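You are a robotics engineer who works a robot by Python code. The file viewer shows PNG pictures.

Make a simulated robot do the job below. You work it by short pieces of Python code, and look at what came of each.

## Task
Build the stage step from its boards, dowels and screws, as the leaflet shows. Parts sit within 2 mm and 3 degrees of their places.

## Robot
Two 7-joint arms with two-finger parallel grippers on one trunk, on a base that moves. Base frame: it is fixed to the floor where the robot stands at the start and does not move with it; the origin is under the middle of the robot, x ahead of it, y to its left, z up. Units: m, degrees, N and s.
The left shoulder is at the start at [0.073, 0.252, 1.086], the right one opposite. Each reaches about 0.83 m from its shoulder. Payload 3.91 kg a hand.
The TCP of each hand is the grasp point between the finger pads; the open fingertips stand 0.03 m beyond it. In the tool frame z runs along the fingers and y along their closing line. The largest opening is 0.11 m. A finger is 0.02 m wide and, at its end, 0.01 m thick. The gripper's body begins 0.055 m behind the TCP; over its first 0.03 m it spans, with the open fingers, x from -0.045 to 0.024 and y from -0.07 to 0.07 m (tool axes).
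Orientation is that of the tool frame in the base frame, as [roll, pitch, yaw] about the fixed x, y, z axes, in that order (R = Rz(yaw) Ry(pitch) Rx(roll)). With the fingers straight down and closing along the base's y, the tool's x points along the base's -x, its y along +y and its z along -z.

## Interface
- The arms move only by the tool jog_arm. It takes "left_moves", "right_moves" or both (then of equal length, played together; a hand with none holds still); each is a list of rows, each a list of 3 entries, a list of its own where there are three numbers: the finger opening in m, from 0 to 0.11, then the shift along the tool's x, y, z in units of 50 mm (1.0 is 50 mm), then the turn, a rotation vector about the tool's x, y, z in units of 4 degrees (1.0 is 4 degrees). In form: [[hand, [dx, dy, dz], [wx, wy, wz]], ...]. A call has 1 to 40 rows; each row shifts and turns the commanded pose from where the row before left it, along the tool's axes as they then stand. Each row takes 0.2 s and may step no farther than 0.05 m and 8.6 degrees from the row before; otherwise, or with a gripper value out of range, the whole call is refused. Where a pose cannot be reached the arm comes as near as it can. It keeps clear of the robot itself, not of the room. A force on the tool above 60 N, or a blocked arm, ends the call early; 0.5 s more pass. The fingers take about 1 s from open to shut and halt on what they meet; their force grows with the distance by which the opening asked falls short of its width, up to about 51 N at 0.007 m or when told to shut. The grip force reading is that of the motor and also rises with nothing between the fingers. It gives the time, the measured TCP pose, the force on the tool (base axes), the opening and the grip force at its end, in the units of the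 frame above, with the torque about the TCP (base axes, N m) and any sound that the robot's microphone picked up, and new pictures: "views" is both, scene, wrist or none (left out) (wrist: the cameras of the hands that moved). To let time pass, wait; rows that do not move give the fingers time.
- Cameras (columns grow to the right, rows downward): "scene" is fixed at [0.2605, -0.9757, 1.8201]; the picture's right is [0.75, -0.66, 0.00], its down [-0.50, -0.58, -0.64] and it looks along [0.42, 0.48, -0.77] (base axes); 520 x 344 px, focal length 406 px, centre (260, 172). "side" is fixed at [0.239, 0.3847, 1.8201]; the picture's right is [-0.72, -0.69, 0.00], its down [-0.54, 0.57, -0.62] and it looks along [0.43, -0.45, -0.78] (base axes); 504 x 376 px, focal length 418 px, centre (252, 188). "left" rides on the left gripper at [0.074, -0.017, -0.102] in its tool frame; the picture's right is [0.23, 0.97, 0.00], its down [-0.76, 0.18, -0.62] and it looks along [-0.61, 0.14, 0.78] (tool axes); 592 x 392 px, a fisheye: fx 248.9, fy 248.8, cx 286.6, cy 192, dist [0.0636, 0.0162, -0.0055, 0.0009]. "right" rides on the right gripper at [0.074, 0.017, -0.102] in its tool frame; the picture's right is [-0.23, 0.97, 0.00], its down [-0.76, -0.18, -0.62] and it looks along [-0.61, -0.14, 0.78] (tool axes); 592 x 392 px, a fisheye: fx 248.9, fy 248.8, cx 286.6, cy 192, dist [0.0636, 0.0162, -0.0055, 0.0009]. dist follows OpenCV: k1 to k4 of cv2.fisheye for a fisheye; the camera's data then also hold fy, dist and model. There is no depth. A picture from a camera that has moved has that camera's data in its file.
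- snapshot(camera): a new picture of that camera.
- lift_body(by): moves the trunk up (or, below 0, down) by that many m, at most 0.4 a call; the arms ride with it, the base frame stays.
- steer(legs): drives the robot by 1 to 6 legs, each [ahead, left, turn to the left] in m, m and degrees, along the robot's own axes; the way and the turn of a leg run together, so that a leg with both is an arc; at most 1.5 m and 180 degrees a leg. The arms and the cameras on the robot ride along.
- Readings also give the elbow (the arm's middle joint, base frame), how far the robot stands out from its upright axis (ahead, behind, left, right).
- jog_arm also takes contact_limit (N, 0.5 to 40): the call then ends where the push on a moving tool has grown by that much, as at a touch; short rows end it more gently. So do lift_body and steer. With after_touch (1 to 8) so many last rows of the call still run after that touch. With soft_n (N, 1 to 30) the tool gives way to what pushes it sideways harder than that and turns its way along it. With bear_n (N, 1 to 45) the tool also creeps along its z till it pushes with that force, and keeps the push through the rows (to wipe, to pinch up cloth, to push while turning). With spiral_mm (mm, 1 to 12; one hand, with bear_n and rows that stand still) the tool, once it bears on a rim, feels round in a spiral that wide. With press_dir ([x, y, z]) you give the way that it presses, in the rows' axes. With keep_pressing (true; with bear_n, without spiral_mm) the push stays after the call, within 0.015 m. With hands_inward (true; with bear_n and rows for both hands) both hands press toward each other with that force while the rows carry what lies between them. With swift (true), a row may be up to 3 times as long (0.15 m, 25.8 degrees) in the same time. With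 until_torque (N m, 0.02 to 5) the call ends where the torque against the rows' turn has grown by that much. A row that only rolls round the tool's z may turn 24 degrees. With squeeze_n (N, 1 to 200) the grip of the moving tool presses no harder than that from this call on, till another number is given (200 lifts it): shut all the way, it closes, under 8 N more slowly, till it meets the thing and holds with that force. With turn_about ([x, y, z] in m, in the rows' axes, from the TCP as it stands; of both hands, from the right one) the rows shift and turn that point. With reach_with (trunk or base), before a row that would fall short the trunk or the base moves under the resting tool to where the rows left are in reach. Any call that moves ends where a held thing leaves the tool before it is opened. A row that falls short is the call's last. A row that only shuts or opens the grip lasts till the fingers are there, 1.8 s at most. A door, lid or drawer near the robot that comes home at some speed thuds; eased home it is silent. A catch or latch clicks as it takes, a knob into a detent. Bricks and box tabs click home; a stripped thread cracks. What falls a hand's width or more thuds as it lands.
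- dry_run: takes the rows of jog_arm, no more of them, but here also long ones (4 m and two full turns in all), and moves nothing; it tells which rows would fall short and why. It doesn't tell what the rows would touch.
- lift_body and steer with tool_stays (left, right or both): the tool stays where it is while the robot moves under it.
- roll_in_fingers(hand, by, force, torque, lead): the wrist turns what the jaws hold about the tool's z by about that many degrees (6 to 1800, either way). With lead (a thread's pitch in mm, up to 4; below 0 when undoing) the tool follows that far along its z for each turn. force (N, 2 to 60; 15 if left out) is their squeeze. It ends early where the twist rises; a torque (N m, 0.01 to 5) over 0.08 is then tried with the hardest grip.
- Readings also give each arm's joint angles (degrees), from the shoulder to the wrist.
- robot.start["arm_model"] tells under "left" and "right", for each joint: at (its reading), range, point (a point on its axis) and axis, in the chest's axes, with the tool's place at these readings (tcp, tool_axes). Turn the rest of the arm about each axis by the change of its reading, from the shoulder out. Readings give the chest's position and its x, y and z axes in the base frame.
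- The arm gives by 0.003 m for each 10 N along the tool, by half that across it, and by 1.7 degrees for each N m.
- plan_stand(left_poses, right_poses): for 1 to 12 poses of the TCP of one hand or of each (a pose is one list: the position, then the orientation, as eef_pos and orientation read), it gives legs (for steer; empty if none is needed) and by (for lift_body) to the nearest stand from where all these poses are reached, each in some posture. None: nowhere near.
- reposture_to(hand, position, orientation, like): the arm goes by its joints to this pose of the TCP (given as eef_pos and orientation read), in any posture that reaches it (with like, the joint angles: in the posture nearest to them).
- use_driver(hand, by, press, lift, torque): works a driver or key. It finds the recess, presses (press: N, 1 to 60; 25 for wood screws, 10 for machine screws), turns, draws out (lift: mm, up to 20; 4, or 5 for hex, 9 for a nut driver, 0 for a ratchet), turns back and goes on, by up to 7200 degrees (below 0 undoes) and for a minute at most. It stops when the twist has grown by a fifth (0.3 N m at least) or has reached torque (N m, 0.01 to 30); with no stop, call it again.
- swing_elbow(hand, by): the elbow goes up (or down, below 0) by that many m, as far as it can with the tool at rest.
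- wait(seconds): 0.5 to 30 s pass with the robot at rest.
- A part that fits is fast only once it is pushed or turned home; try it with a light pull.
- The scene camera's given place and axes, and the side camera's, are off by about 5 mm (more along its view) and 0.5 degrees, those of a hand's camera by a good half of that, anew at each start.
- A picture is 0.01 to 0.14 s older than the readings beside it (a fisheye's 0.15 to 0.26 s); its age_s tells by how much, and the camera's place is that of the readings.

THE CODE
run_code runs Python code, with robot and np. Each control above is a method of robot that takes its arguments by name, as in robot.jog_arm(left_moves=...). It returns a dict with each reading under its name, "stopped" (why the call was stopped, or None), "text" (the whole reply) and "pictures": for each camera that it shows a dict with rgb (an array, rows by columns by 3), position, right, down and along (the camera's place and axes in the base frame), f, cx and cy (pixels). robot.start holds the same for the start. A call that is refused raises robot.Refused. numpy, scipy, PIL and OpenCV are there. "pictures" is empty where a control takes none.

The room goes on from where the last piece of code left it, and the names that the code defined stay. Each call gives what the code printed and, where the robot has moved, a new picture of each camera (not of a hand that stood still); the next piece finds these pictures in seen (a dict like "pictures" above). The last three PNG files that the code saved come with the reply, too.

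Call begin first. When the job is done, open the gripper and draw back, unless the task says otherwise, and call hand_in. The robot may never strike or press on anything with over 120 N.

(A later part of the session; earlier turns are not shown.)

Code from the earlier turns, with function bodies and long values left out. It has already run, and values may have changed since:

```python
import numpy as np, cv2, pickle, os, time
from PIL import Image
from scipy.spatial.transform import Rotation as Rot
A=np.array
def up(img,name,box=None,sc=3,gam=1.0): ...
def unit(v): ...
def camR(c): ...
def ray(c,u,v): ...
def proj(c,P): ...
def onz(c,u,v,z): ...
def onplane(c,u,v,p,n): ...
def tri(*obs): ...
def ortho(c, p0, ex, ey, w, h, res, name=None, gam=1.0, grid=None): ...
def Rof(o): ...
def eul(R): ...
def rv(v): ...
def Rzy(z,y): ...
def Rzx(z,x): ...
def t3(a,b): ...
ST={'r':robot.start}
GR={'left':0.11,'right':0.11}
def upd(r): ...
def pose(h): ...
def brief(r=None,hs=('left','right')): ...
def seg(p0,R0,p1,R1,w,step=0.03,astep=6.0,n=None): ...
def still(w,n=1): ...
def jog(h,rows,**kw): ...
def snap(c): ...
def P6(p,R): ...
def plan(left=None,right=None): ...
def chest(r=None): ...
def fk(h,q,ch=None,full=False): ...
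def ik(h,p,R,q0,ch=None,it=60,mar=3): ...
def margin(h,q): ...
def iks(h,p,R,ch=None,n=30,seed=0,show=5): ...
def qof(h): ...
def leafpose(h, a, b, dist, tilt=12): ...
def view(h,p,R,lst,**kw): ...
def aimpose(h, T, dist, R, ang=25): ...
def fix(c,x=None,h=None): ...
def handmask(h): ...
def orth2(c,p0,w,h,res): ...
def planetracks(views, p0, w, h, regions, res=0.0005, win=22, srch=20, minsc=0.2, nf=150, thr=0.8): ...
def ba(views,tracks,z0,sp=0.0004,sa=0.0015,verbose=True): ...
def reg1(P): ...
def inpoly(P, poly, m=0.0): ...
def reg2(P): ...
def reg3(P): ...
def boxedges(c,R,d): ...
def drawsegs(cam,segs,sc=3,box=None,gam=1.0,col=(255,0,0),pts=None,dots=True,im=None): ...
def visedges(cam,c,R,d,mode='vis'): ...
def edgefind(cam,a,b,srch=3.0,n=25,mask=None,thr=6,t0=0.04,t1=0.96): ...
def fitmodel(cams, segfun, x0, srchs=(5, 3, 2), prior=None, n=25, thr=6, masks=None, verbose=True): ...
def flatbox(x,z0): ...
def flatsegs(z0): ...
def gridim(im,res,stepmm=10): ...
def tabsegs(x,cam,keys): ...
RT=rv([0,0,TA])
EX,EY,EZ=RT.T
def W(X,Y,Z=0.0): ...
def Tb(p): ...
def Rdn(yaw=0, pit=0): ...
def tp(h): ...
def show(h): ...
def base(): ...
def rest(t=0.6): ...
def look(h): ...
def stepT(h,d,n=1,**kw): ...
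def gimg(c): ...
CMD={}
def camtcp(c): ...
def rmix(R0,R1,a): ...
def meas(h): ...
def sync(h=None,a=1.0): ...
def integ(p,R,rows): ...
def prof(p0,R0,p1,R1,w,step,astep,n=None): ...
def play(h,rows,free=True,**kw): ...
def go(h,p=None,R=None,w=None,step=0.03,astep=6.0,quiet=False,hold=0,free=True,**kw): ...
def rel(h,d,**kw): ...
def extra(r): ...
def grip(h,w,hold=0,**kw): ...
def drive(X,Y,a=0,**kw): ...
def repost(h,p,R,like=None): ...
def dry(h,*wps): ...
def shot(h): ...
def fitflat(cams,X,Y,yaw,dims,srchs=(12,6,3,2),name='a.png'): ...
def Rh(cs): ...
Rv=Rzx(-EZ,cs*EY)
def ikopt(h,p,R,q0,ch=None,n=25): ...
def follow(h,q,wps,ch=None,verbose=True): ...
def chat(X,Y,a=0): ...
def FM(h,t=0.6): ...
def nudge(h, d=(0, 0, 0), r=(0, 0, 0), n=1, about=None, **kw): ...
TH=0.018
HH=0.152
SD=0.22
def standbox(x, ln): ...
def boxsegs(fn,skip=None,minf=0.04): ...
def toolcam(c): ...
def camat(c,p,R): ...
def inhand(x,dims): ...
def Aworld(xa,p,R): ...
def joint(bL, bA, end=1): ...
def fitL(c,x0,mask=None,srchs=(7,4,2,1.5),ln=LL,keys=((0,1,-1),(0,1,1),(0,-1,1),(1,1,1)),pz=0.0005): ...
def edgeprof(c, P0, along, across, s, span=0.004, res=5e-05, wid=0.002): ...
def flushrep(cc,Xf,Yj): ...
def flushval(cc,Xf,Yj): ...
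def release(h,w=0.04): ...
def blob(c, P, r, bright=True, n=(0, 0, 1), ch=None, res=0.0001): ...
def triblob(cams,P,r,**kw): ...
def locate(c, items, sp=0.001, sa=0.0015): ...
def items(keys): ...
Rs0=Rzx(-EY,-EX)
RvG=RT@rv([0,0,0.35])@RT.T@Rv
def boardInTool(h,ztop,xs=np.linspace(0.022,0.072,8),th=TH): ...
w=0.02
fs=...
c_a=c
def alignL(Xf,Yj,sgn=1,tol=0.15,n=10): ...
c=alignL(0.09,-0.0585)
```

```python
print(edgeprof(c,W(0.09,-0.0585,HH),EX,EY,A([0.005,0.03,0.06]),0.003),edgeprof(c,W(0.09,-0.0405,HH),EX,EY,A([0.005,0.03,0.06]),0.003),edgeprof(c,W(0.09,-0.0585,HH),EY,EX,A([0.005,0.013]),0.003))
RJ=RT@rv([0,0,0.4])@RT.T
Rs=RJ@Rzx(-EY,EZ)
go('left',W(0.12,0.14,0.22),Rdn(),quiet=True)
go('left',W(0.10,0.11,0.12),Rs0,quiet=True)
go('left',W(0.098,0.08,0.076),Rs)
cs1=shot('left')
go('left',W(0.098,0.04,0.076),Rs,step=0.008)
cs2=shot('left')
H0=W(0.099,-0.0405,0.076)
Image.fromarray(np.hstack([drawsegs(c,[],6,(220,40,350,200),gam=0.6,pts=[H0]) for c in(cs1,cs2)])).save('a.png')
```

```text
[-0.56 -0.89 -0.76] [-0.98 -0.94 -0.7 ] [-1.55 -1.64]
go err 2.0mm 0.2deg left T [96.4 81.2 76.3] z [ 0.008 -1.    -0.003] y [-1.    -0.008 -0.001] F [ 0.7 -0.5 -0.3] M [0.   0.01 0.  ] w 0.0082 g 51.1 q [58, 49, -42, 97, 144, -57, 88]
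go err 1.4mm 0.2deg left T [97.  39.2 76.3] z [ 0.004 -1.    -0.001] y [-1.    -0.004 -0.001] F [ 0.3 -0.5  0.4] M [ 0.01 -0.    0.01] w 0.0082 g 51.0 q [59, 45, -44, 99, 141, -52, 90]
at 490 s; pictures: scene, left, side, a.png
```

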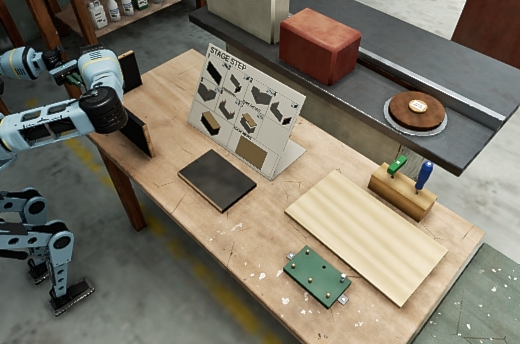

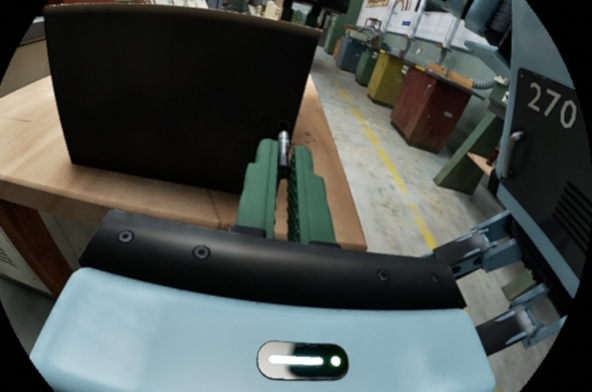

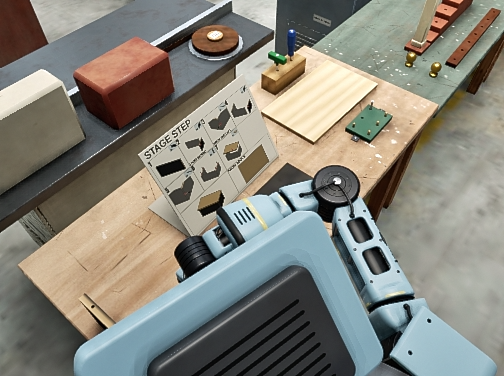

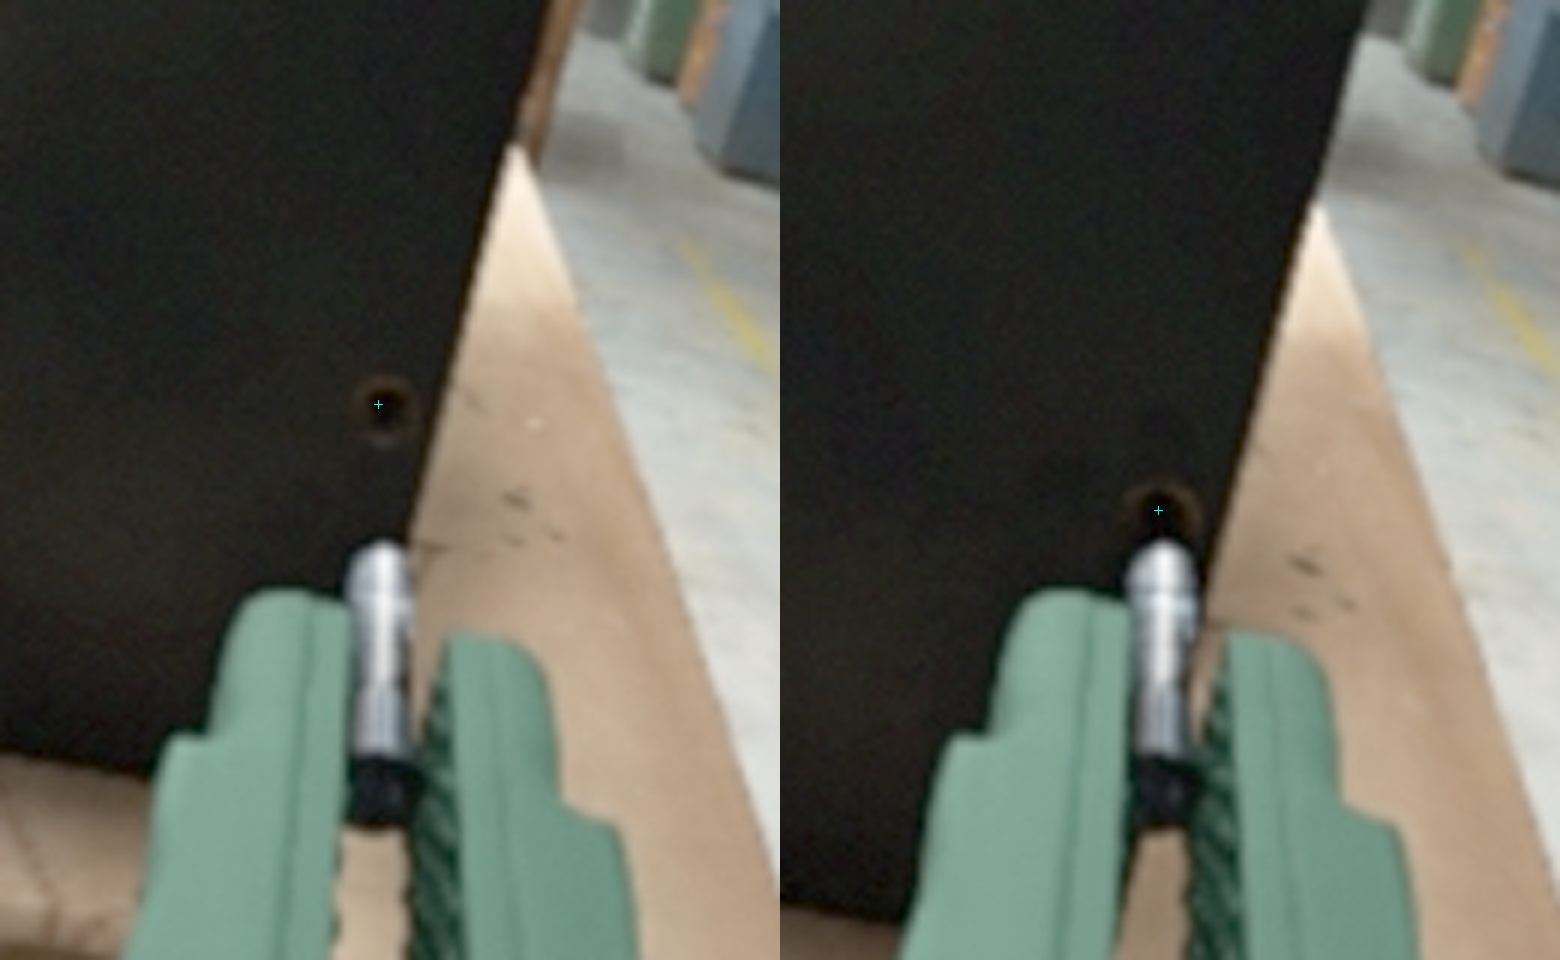

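```python
def fitFace(c,Hc,yaw=0.4,dirX=1,name='a.png',srchs=(5,3,2),mask=None):
    # outer face of a side seen from the left: Hc hole centre (world), the board runs dirX along EX from the hole; returns hole centre and axes in the tool frame
    p0,R0=camtcp(c); tc=toolcam(c); Rw=RT@rv([0,0,yaw]); h0=R0.T@(Hc-p0); Q0=R0.T@Rw
    def pts(x):
        Q=Rot.from_rotvec(x[3:]).as_matrix()@Q0; h=h0+x[:3]
        f=lambda a,z:h+Q[:,0]*a*dirX+Q[:,2]*z
        return h,Q,[f(-TH/2,-HH/2),f(SD-TH/2,-HH/2),f(SD-TH/2,HH/2),f(-TH/2,HH/2)]
    def sf(x,cam,keys):
        h,Q,P=pts(x); return {i:(P[i],P[(i+1)%4]) for i in range(4) if i!=2}
    x,ob=fitmodel([tc],sf,np.zeros(6),srchs,n=80,thr=3,masks=[mask],prior=[.002,.002,.002,.004,.004,.004]); h,Q,P=pts(x); print([(o[1],len(o[2])) for o in ob],'dx',x*1000)
    if name: Image.fromarray(drawsegs(tc,[(P[i],P[(i+1)%4]) for i in range(4)],3,(30,0,560,230),gam=0.5,pts=[h])).save(name)
    return h,Q
mS=np.ones((392,592),np.uint8); mS[125:,228:340]=0; mS[200:]=0
h,Q=fitFace(cs2,W(0.0978,-0.0412,0.076),mask=mS); print(h*1000,Q)
def ringfind(tc,h,Q,r=0.0047,sp=0.003,res=0.0001,mask=None):
    im=ortho(tc,h,Q[:,0],-Q[:,2],0.03,0.03,res).astype(np.float32); g=im[...,0]-im[...,2]*0.9
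    k=int(0.008/res); Y,X=np.mgrid[-k:k+1,-k:k+1]; d=np.hypot(X,Y)*res; up_=(Y*res<0.002)
    T=np.exp(-((d-r)/0.0008)**2)*up_; T2=np.exp(-((d-r-0.002)/0.0008)**2)*up_+np.exp(-((d-r+0.0025)/0.0008)**2)*up_; T=(T/T.sum()-T2/T2.sum()).astype(np.float32)
    S=cv2.matchTemplate(g,T,cv2.TM_CCORR); m=S.shape[0]//2; n=int(sp/res); S=S[m-n:m+n+1,m-n:m+n+1]; b,a=np.unravel_index(S.argmax(),S.shape)
    return h+(a-n)*res*Q[:,0]-(b-n)*res*Q[:,2],im
h2,im=ringfind(toolcam(cs2),h,Q); print('ring',h2*1000)
h1,Q1=fitFace(cs1,W(0.0978,-0.0412,0.076),mask=mS,name=None); h12,im1=ringfind(toolcam(cs1),h1,Q1); print(h1*1000,h12*1000)
Image.fromarray(drawsegs(toolcam(cs2),[(A([0,0,0.012]),A([0,0,0.062]))],14,(250,105,320,185),gam=0.6,pts=[h,h2,A([0,0,0.081])])).save('b.png')
```

```text
fit n 189 med 0.05 px
[(0, 65), (1, 80), (3, 38)] dx [-1.8841 -1.0198 -1.5084  1.4181  1.6303  0.1912]
[-3.3842 -0.3912 79.9065] [[-0.0006 -0.0035  1.    ]
 [-1.      0.0018 -0.0006]
 [-0.0018 -1.     -0.0035]]
ring [-2.1842 -0.2919 79.9024]
fit n 196 med 0.06 px
[(0, 62), (1, 80), (3, 48)] dx [-1.8599 -0.0413  0.2026  1.6916  3.7344 -0.938 ]
[ -2.3786  -0.1252 120.5311] [ -1.3786  -0.1262 120.5277]
at 490 s; pictures: a.png, b.png
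```

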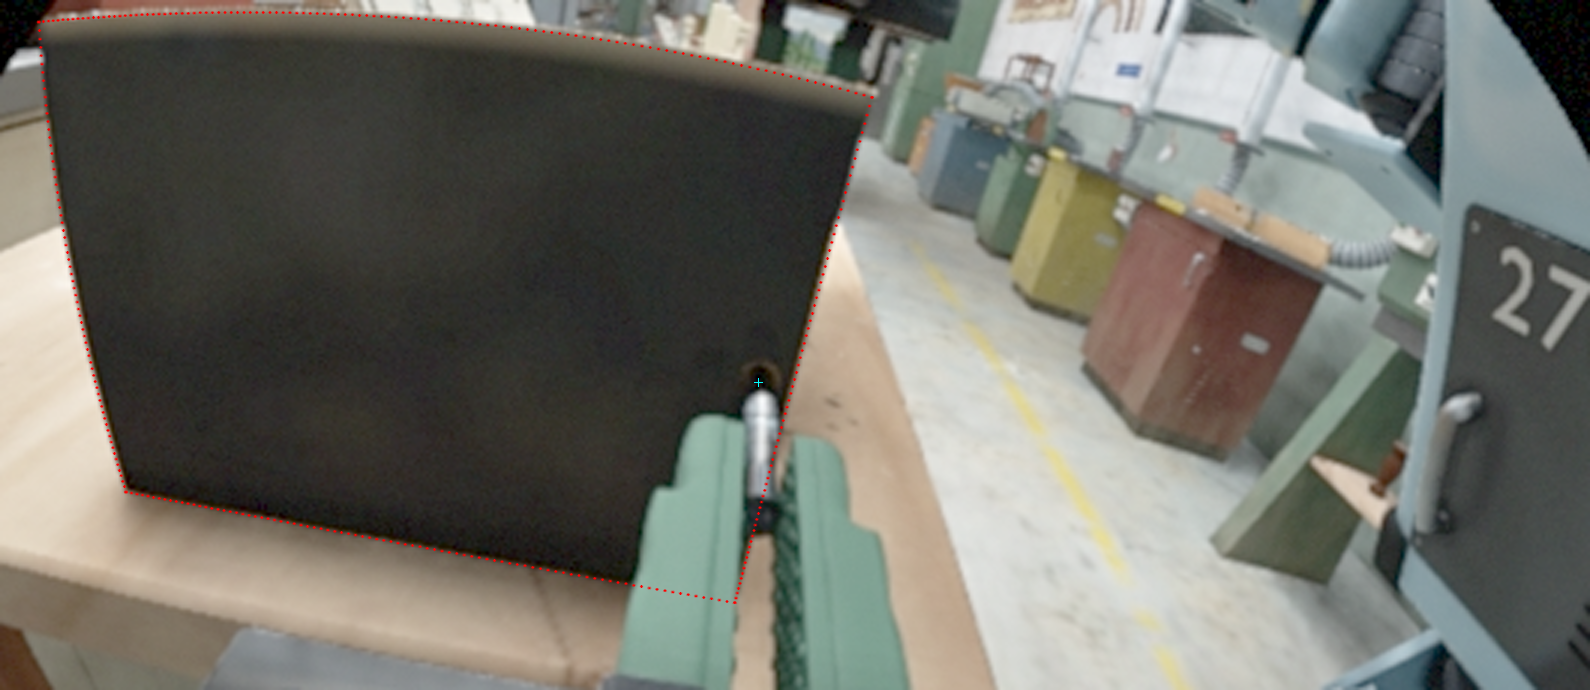

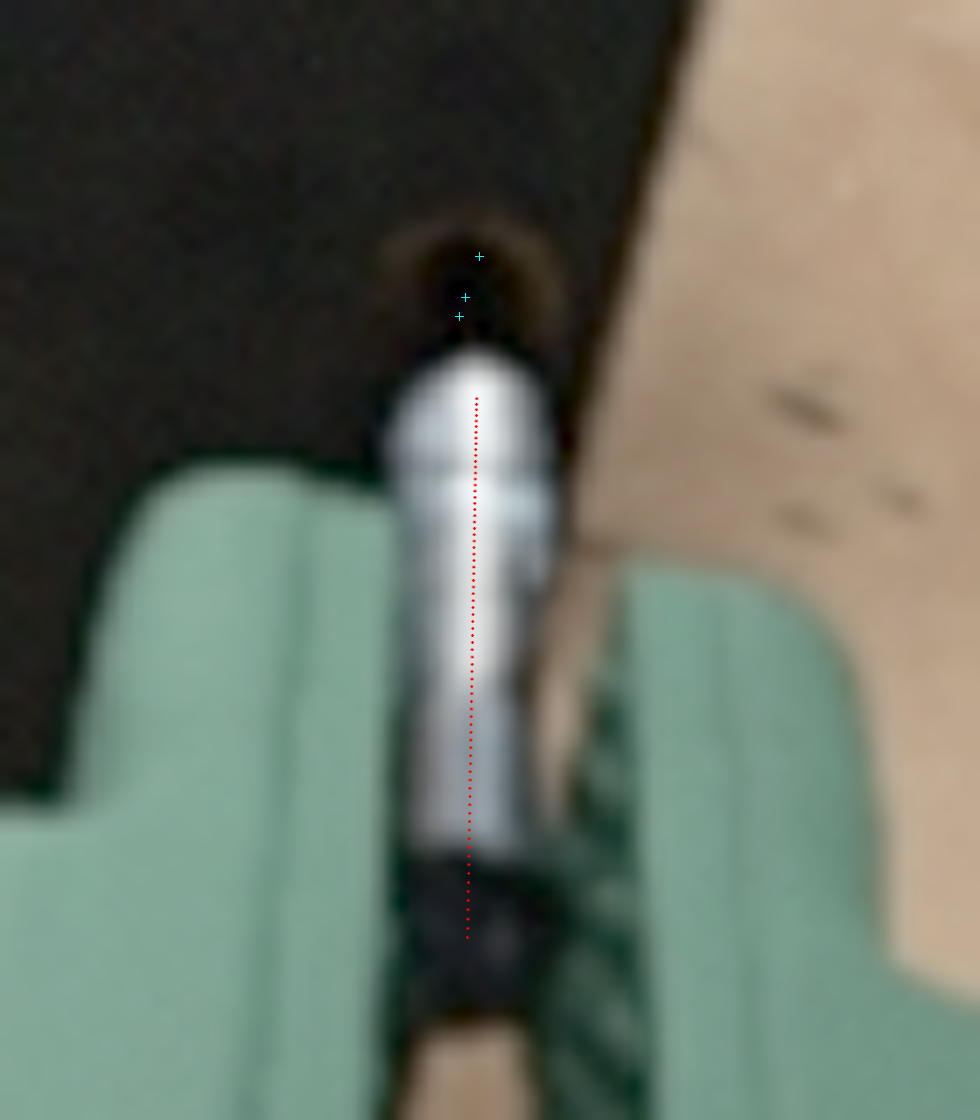

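```python
nudge('left',(0,-12,-1.5),n=4)
c=shot('left'); h,Q=fitFace(c,W(0.0978,-0.0412,0.076),mask=mS,name=None); h2,im=ringfind(toolcam(c),h,Q); print(h*1000,h2*1000)
ims=[drawsegs(toolcam(c),[],10,(250,105,320,185),gam=0.6,pts=[h,h2])]
r=nudge('left',(0.09,-13,0),n=13,contact_limit=3); extra(r); print(Tb(CMD['left'][0])*1000,FM('left'))
c=shot('left'); ims.append(drawsegs(toolcam(c),[],10,(250,105,320,185),gam=0.6))
Image.fromarray(np.hstack(ims)).save('a.png'); show('left'); show('right')
```

```text
fit n 185 med 0.05 px
[(0, 66), (1, 77), (3, 36)] dx [-1.9759  0.5781 -1.8388 -0.1025  2.0351  0.6868]
[-2.0624  0.0116 68.164 ] [-5.0645 -2.9863 68.1695]
[98.0065 14.9268 74.8232] (array([-1.3038, -0.0057, -0.9   ]), array([ 0.0078, -0.0306, -0.06  ]))
left T [97.7 15.3 74.7] z [ 0.006 -1.    -0.001] y [-1.    -0.006 -0.002] F [-1.5 -0.2 -0.2] M [ 0.02  0.04 -0.03] w 0.0082 g 51.1 q [60, 42, -46, 99, 138, -50, 92]
right T [  97.2 -223.7  124.1] z [-0.     0.003 -1.   ] y [-1.    -0.004 -0.   ] F [0.5 0.1 0.2] M [-0.   -0.04  0.03] w 0.0177 g 51.1 q [130, 37, -100, 110, 96, -83, -20]
at 496 s; pictures: scene, left, side, a.png
```

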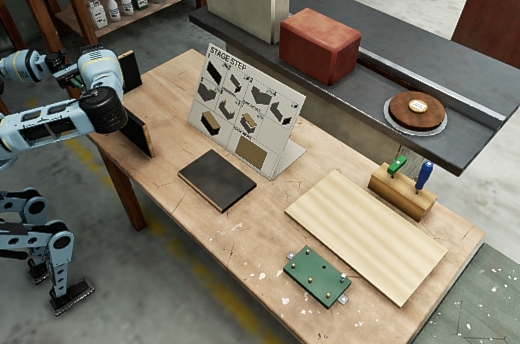

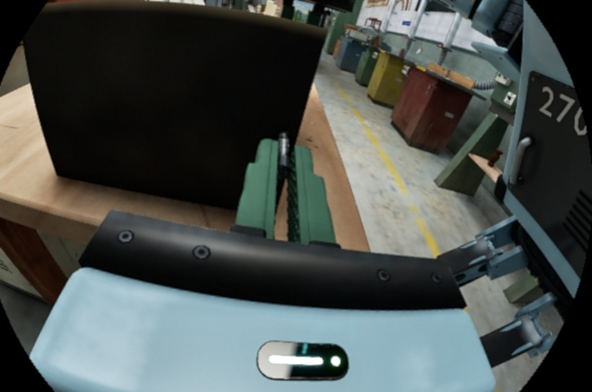

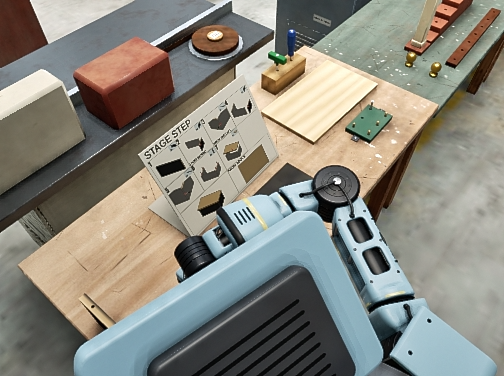

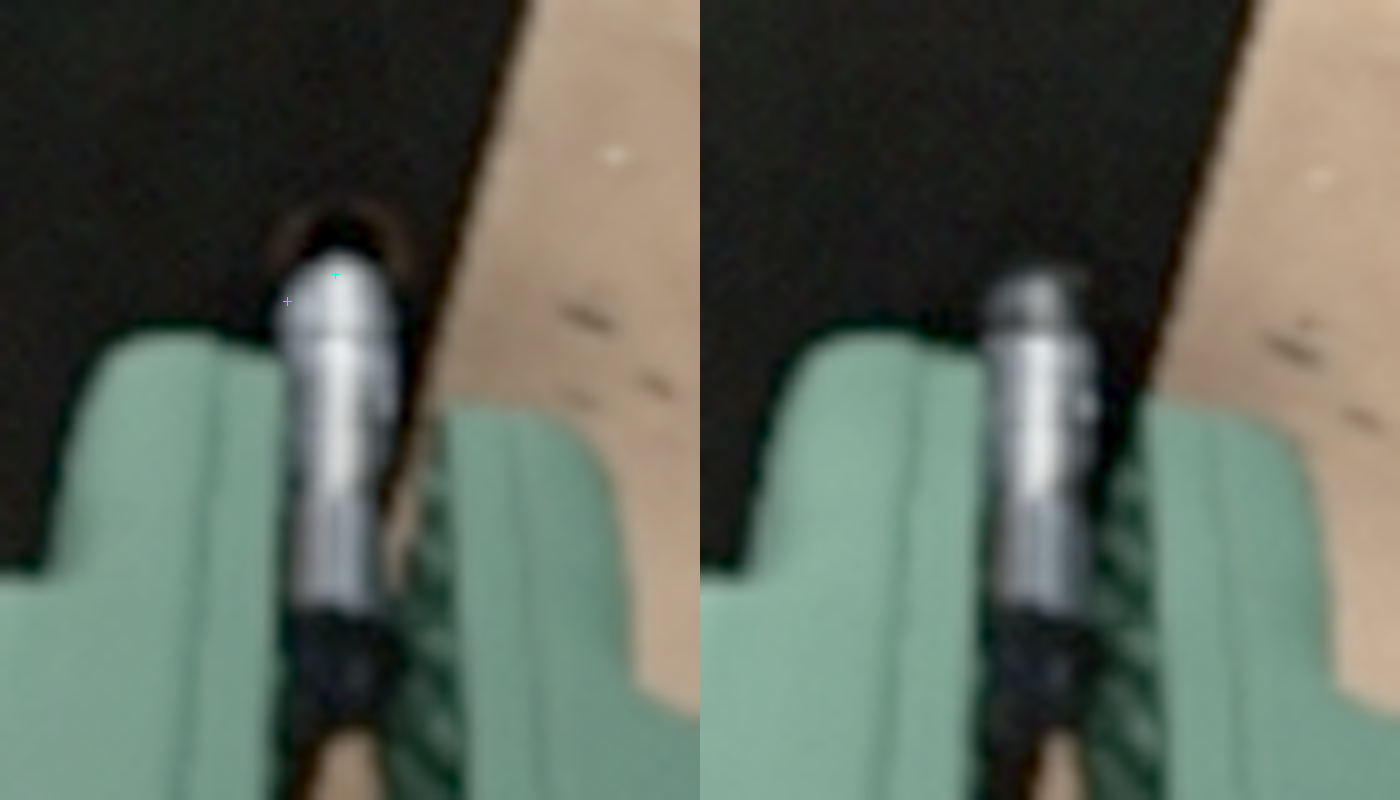

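```python
nudge('left',(-0.3,0,0))
for i in range(10):
    r=nudge('left',(0.014,-2,0),n=2,contact_limit=5); F,M=FM('left'); print(np.round(Tb(CMD['left'][0])*1000,1),np.round(tp('left')*1000,1),np.round(F,1),np.round(M,2),'R',np.round(RT.T@A(ST['r']['right_ft_force']),1),r['stopped'] is not None); extra(r)
    if r['stopped'] or F[1]>4: break
c=shot('left'); up(c,'a.png',(220,80,350,200),8,0.6)
```

```text
[97.7 12.9 74.8] [96.7 13.5 74.8] [0.5 0.7 0.4] [0.   0.02 0.02] R [0.5 0.7 0.1] False
[97.7 10.9 74.8] [98.6 10.3 75.2] [ 0.3 -0.2  0.3] [-0.   -0.05 -0.01] R [-0.4 -0.7 -0.6] False
[97.7  8.9 74.8] [96.7  8.9 75.1] [ 0.2 -0.1 -0.2] [ 0.04  0.01 -0.03] R [ 0.1  1.  -0.3] False
[97.8  6.9 74.8] [97.6  7.4 74.9] [ 0.1 -0.3 -0.1] [0.01 0.02 0.07] R [0.5 0.3 0.6] False
[97.8  4.9 74.8] [97.6  4.9 73.8] [0.8 0.3 0. ] [-0.03 -0.01  0.02] R [ 0.1 -0.9  0. ] False
[97.8  2.9 74.8] [98.1  2.4 75.5] [-1.2 -0.  -0.5] [ 0.    0.01 -0.09] R [ 0.7  0.8 -0.4] False
[97.8  0.9 74.8] [96.7  1.8 75.4] [-1.1  3.1 -0.4] [ 0.01  0.01 -0.06] R [ 0.9 -1.3  0.9] False
[97.8 -1.1 74.8] [98.1  2.7 74.7] [-1.3  5.2 -1.5] [ 0.01 -0.02 -0.04] R [ 1.5 -4.4 -0.4] False
at 508 s; pictures: scene, left, side, a.png
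```

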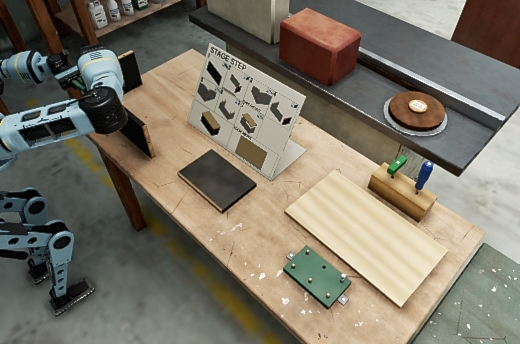

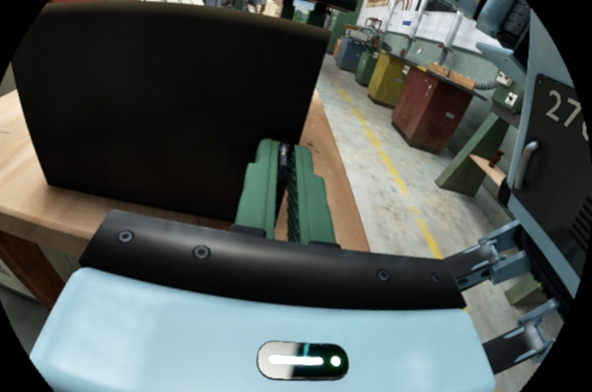

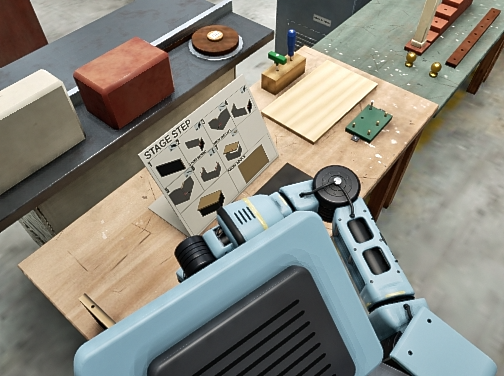

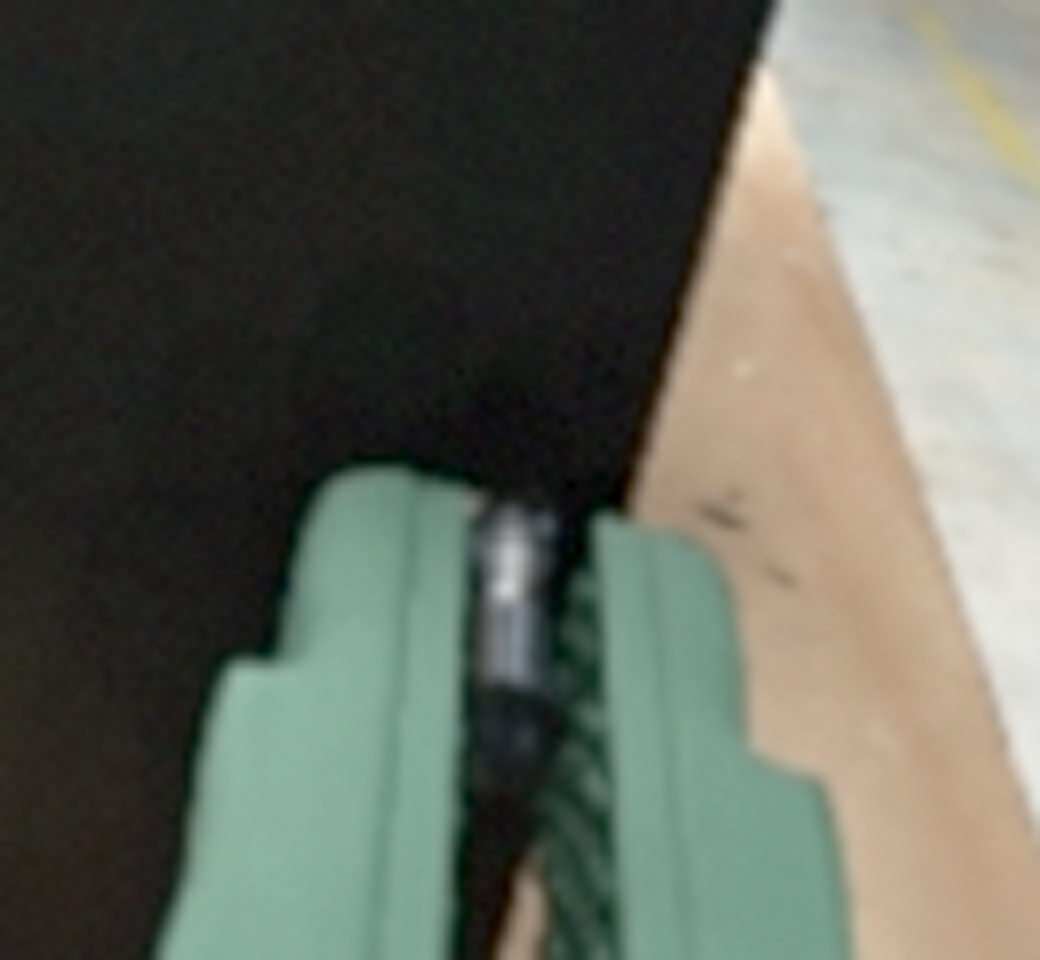

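```python
def rollrows(w,deg,per=8): 
    n=int(np.ceil(abs(deg)/per)); return [[w,[0,0,0],[0,0,deg/n/4]] for i in range(n)]
for i in range(3):
    r=play('left',rollrows(0.0,80),bear_n=8,keep_pressing=True); extra(r); F,M=FM('left'); print(np.round(Tb(CMD['left'][0])*1000,1),np.round(F,1),np.round(M,2)); show('left'); show('right')
    if r['stopped']: break
```

```text
[98.  -0.6 74.9] [-1.6  7.2  0.1] [-0.02  0.15 -0.04]
left T [97.8 -0.7 75.5] z [ 0.013 -1.    -0.002] y [-0.175 -0.001 -0.985] F [-1.6  7.2  0.1] M [-0.02  0.15 -0.04] w 0.0085 g 51.0 q [52, 31, -31, 99, 121, -57, 23]
right T [  98.3 -225.4  123.1] z [ 0.002  0.003 -1.   ] y [-1.     0.001 -0.002] F [ 0.7 -5.3  0.2] M [ 0.05 -0.07 -0.12] w 0.0177 g 50.6 q [130, 37, -100, 110, 96, -83, -20]
[99.  -1.6 74.7] [0.6 7.2 0. ] [-0.02  0.09 -0.02]
left T [98.4 -1.3 74.7] z [ 0.017 -1.     0.   ] y [ 0.94   0.016 -0.342] F [0.6 7.2 0. ] M [-0.02  0.09 -0.02] w 0.0082 g 50.9 q [47, 22, -20, 99, 110, -66, -52]
right T [  98.3 -225.4  123.1] z [ 0.002  0.003 -1.   ] y [-1.     0.001 -0.002] F [ 0.7 -5.8  0.2] M [ 0.1  -0.05 -0.07] w 0.0177 g 51.4 q [130, 37, -100, 110, 96, -83, -20]
[99.  -3.5 76. ] [-0.5  7.3 -0.5] [-0.03  0.14 -0.03]
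left T [97.4 -3.  75.1] z [ 0.012 -1.    -0.005] y [0.505 0.002 0.863] F [-0.5  7.3 -0.5] M [-0.03  0.14 -0.03] w 0.0084 g 51.2 q [45, 16, -13, 100, 103, -73, -129]
right T [  98.4 -225.5  123.1] z [ 0.002  0.003 -1.   ] y [-1.     0.001 -0.002] F [-0.4 -7.   0.2] M [ 0.08 -0.05 -0.09] w 0.0177 g 50.9 q [130, 37, -100, 110, 96, -83, -20]
at 517 s; pictures: scene, left, side
```

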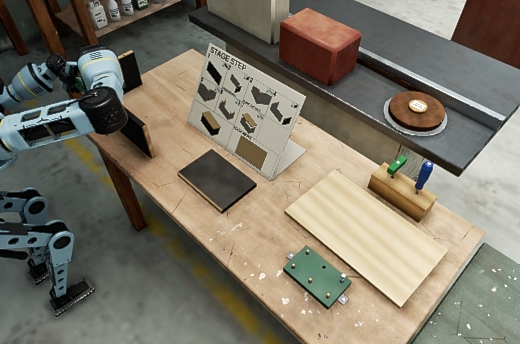

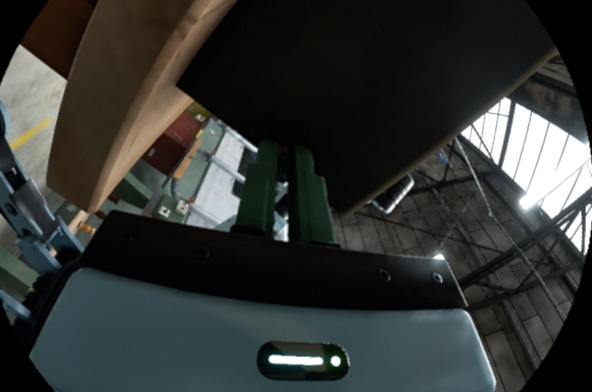

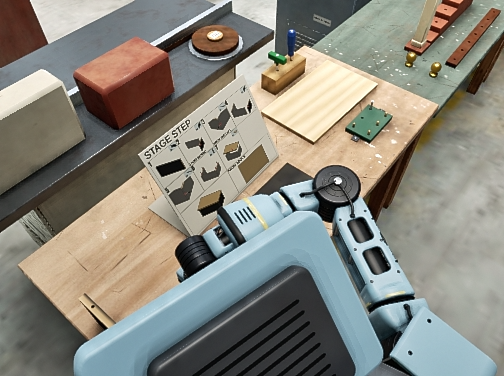

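```python
c3=shot('left')
pts=[A([0,0,z]) for z in (0.0,0.004,0.008,0.012)]
Image.fromarray(np.hstack([drawsegs(toolcam(k),[],10,(250,125,320,215),gam=g,pts=pts) for k,g in((c,0.6),(c3,0.35))])).save('a.png')
```

```text
at 517 s; pictures: scene, side, a.png
```

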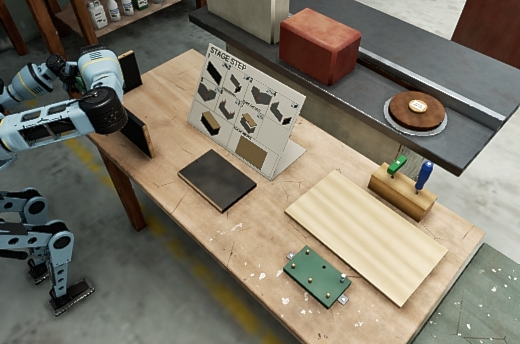

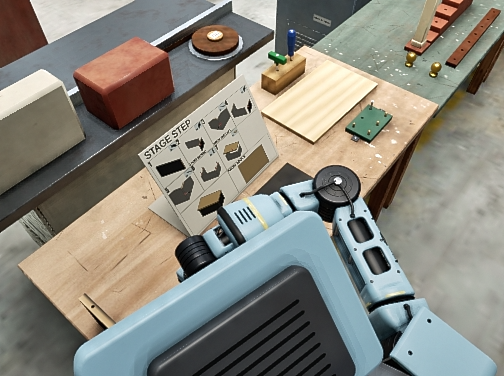

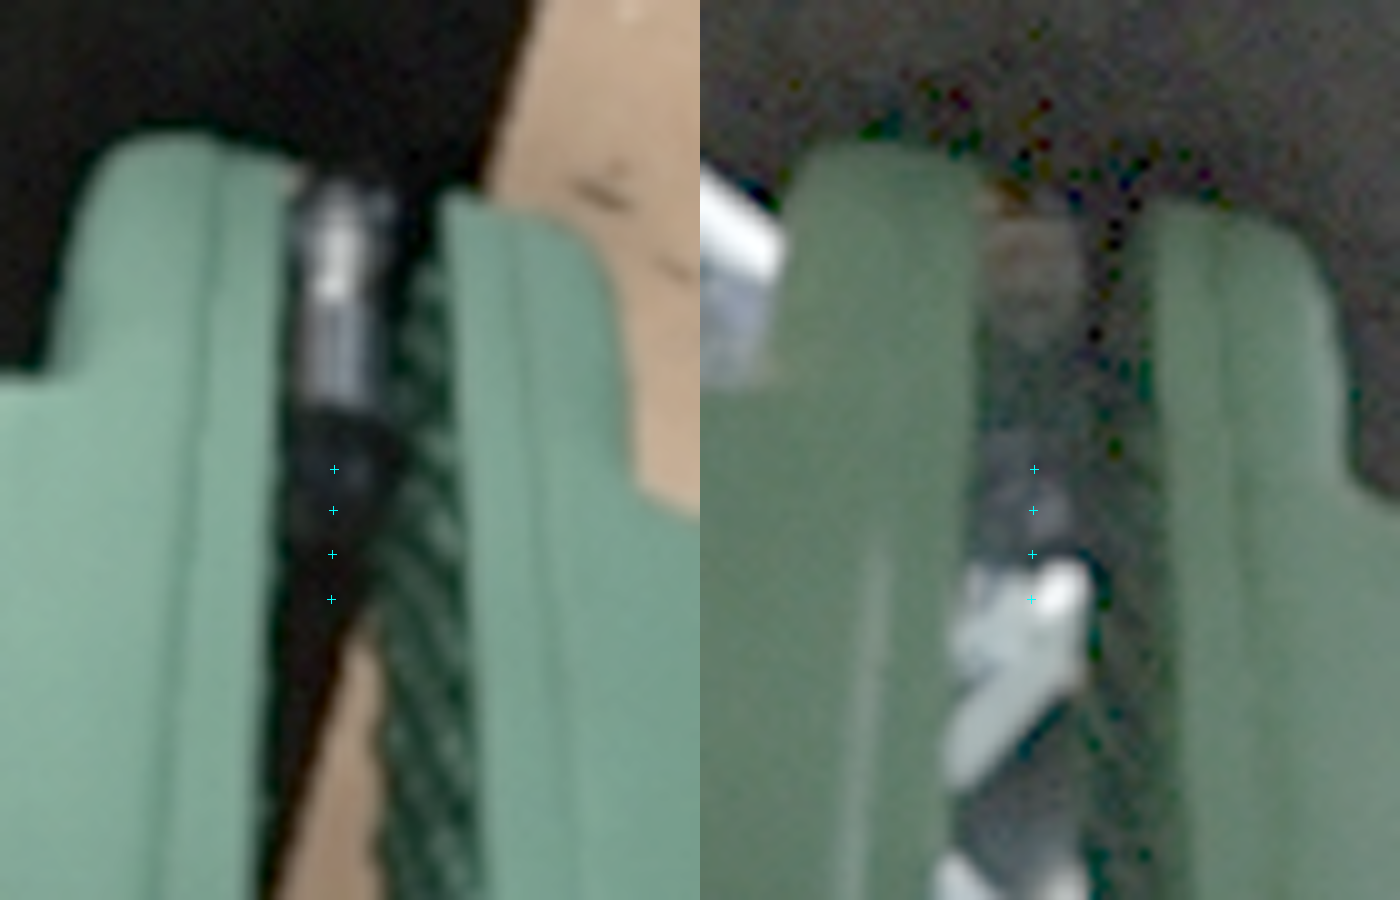

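```python
for i in range(7):
    r=nudge('left',(0,1.0,0)); F,M=FM('left'); print(np.round(Tb(CMD['left'][0])*1000,1),np.round(tp('left')*1000,1),np.round(F,1),np.round(M,2),'R',np.round(RT.T@A(ST['r']['right_ft_force']),1)); extra(r)
    if F[1]<-2.5: break
```

```text
[99.  -2.5 76. ] [97.2 -2.7 75.1] [ 0.6  5.1 -0.4] [0.05 0.1  0.  ] R [ 0.7 -5.1  0.6]
[99.  -1.5 76. ] [97.2 -2.8 75.1] [-0.   5.5 -0.6] [0.04 0.14 0.05] R [-0.3 -6.1  0.6]
[99.  -0.5 76. ] [97.  -2.6 75.1] [ 1.2  2.5 -0.4] [0.02 0.12 0.08] R [-0.1 -3.5 -0.3]
[99.   0.5 76. ] [97.3 -2.8 75.6] [-1.   1.7 -0.3] [-0.02  0.09 -0.02] R [ 0.3 -3.5  0. ]
[99.   1.5 76. ] [98.1 -1.7 75.5] [ 1.3 -0.6  0.8] [0.01 0.08 0.03] R [-0.4 -1.2 -0.2]
[99.   2.5 76. ] [97.9 -1.4 75.5] [-0.3 -2.7  0.4] [0.02 0.07 0.04] R [-0.1  1.4  0.7]
at 523 s; pictures: scene, side
```

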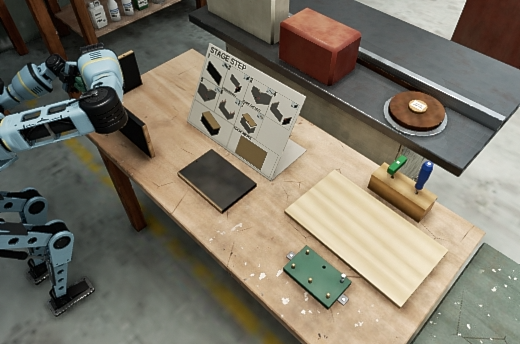

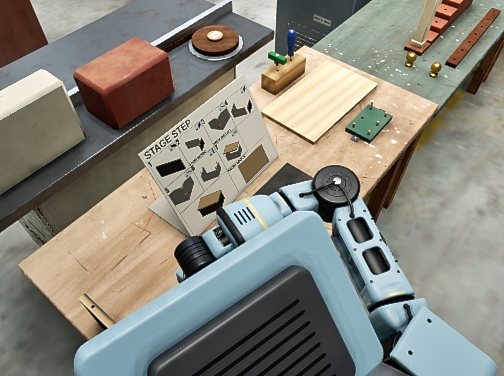

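```python
nudge('left',(0,-1.5,0)); print(FM('left'))
jog('left',still(0.006,2)+still(0.012,2)+still(0.022,2)); GR['left']=0.022
sync('left')
go('left',W(0.0978,0.004,0.0753),None,step=0.003)
r=play('left',rollrows(0.022,-240,16)); show('left')
go('left',W(0.0978,0.004,0.0753),Rs,step=0.003)
c=shot('left'); h,Q=fitFace(c,W(0.0978,-0.0412,0.076),mask=mS,name=None); print(h*1000)
Image.fromarray(drawsegs(toolcam(c),[(A([0,0,0.0]),A([0,0,0.045]))],10,(240,115,330,215),gam=0.6,pts=[A([0,0,z]) for z in(0.012,0.016,0.02)])).save('a.png')
```

```text
(array([ 0.4625, -0.5349,  0.4   ]), array([0.0072, 0.0997, 0.01  ]))
go err 1.2mm 0.0deg left T [96.7  4.2 75.7] z [ 0.011 -1.     0.003] y [0.497 0.008 0.868] F [-1.2  0.9 -0.2] M [-0.02  0.03 -0.03] w 0.0219 g 0.1 q [45, 16, -13, 100, 104, -74, -130]
left T [97.   4.3 75.5] z [ 0.004 -1.    -0.004] y [-1.    -0.004  0.004] F [-0.5 -0.2  0.8] M [ 0.01 -0.    0.01] w 0.0219 g 0.1 q [58, 38, -42, 99, 132, -51, 96]
go err 0.9mm 0.3deg left T [97.   4.5 75.4] z [ 0.003 -1.    -0.003] y [-1.    -0.003 -0.001] F [-0.1  0.4  0.3] M [-0.01  0.01 -0.01] w 0.0219 g 0.1 q [58, 38, -42, 99, 132, -51, 96]
fit n 128 med 0.04 px
[(0, 30), (1, 63), (3, 29)] dx [-2.3671 -0.1614 -1.1746 -0.239   0.8315  1.8052]
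[-2.0195 -0.0326 43.2345]
at 530 s; pictures: scene, left, side, a.png
```

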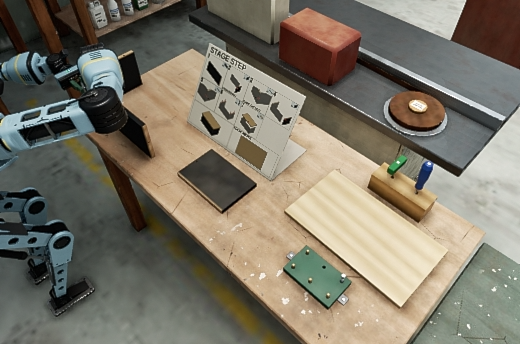

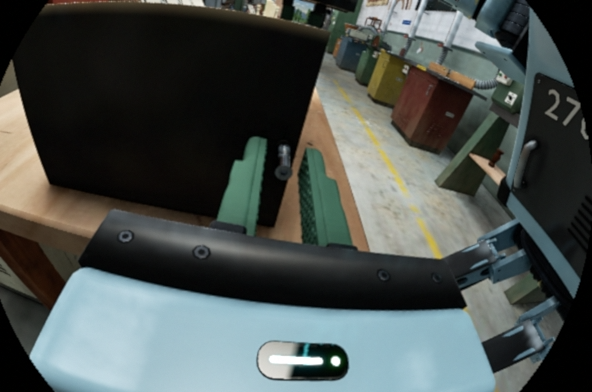

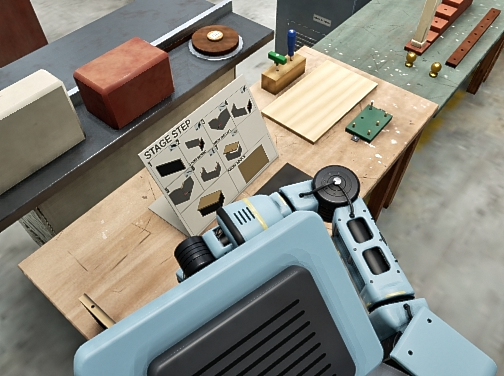

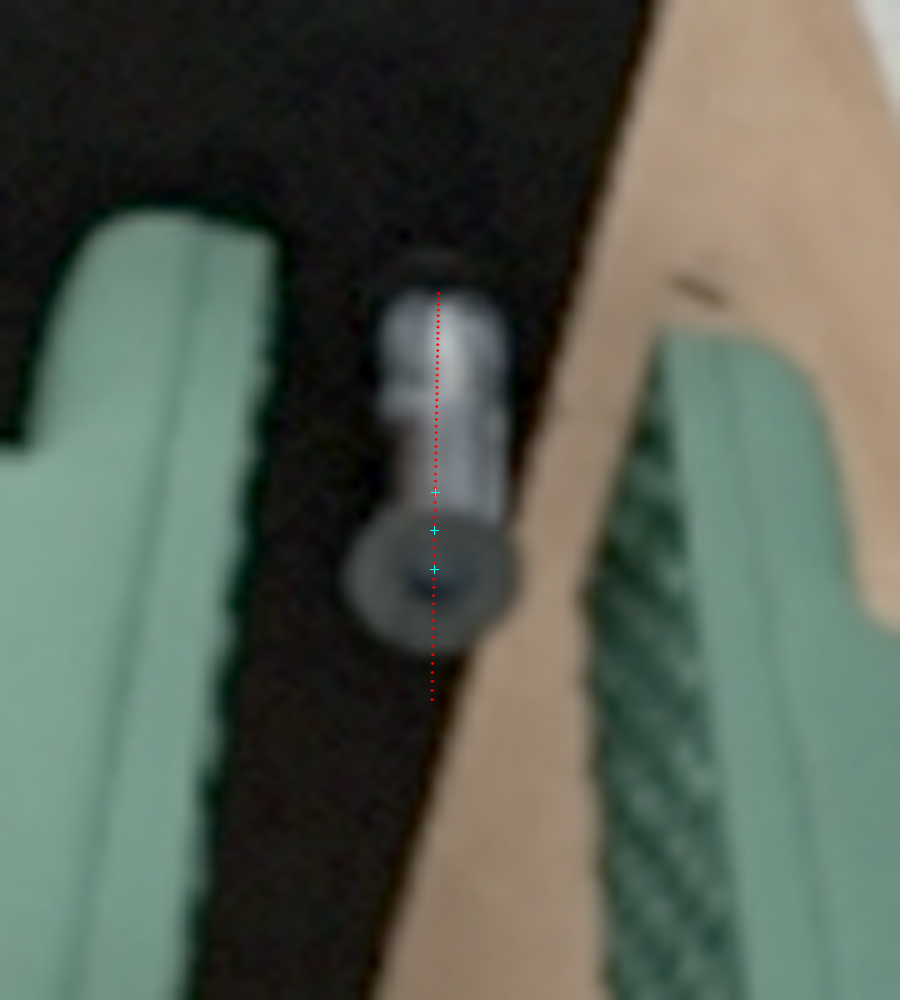

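```python
SV=[c]
for a in (90,-150):
    play('left',rollrows(0.022,a,12)); SV.append(shot('left'))
play('left',rollrows(0.022,60,12))
ims=[drawsegs(toolcam(k),[(A([0,0,0.0]),A([0,0,0.045]))],6,(240,115,330,215),gam=0.5,pts=[A([0,0,z]) for z in(0.012,0.016,0.02)]) for k in SV]
Image.fromarray(np.hstack(ims)).save('a.png')
up(SV[1],'b.png',(0,0,592,260),2.5,0.5)
```

```text
at 538 s; pictures: scene, left, side, a.png, b.png
```

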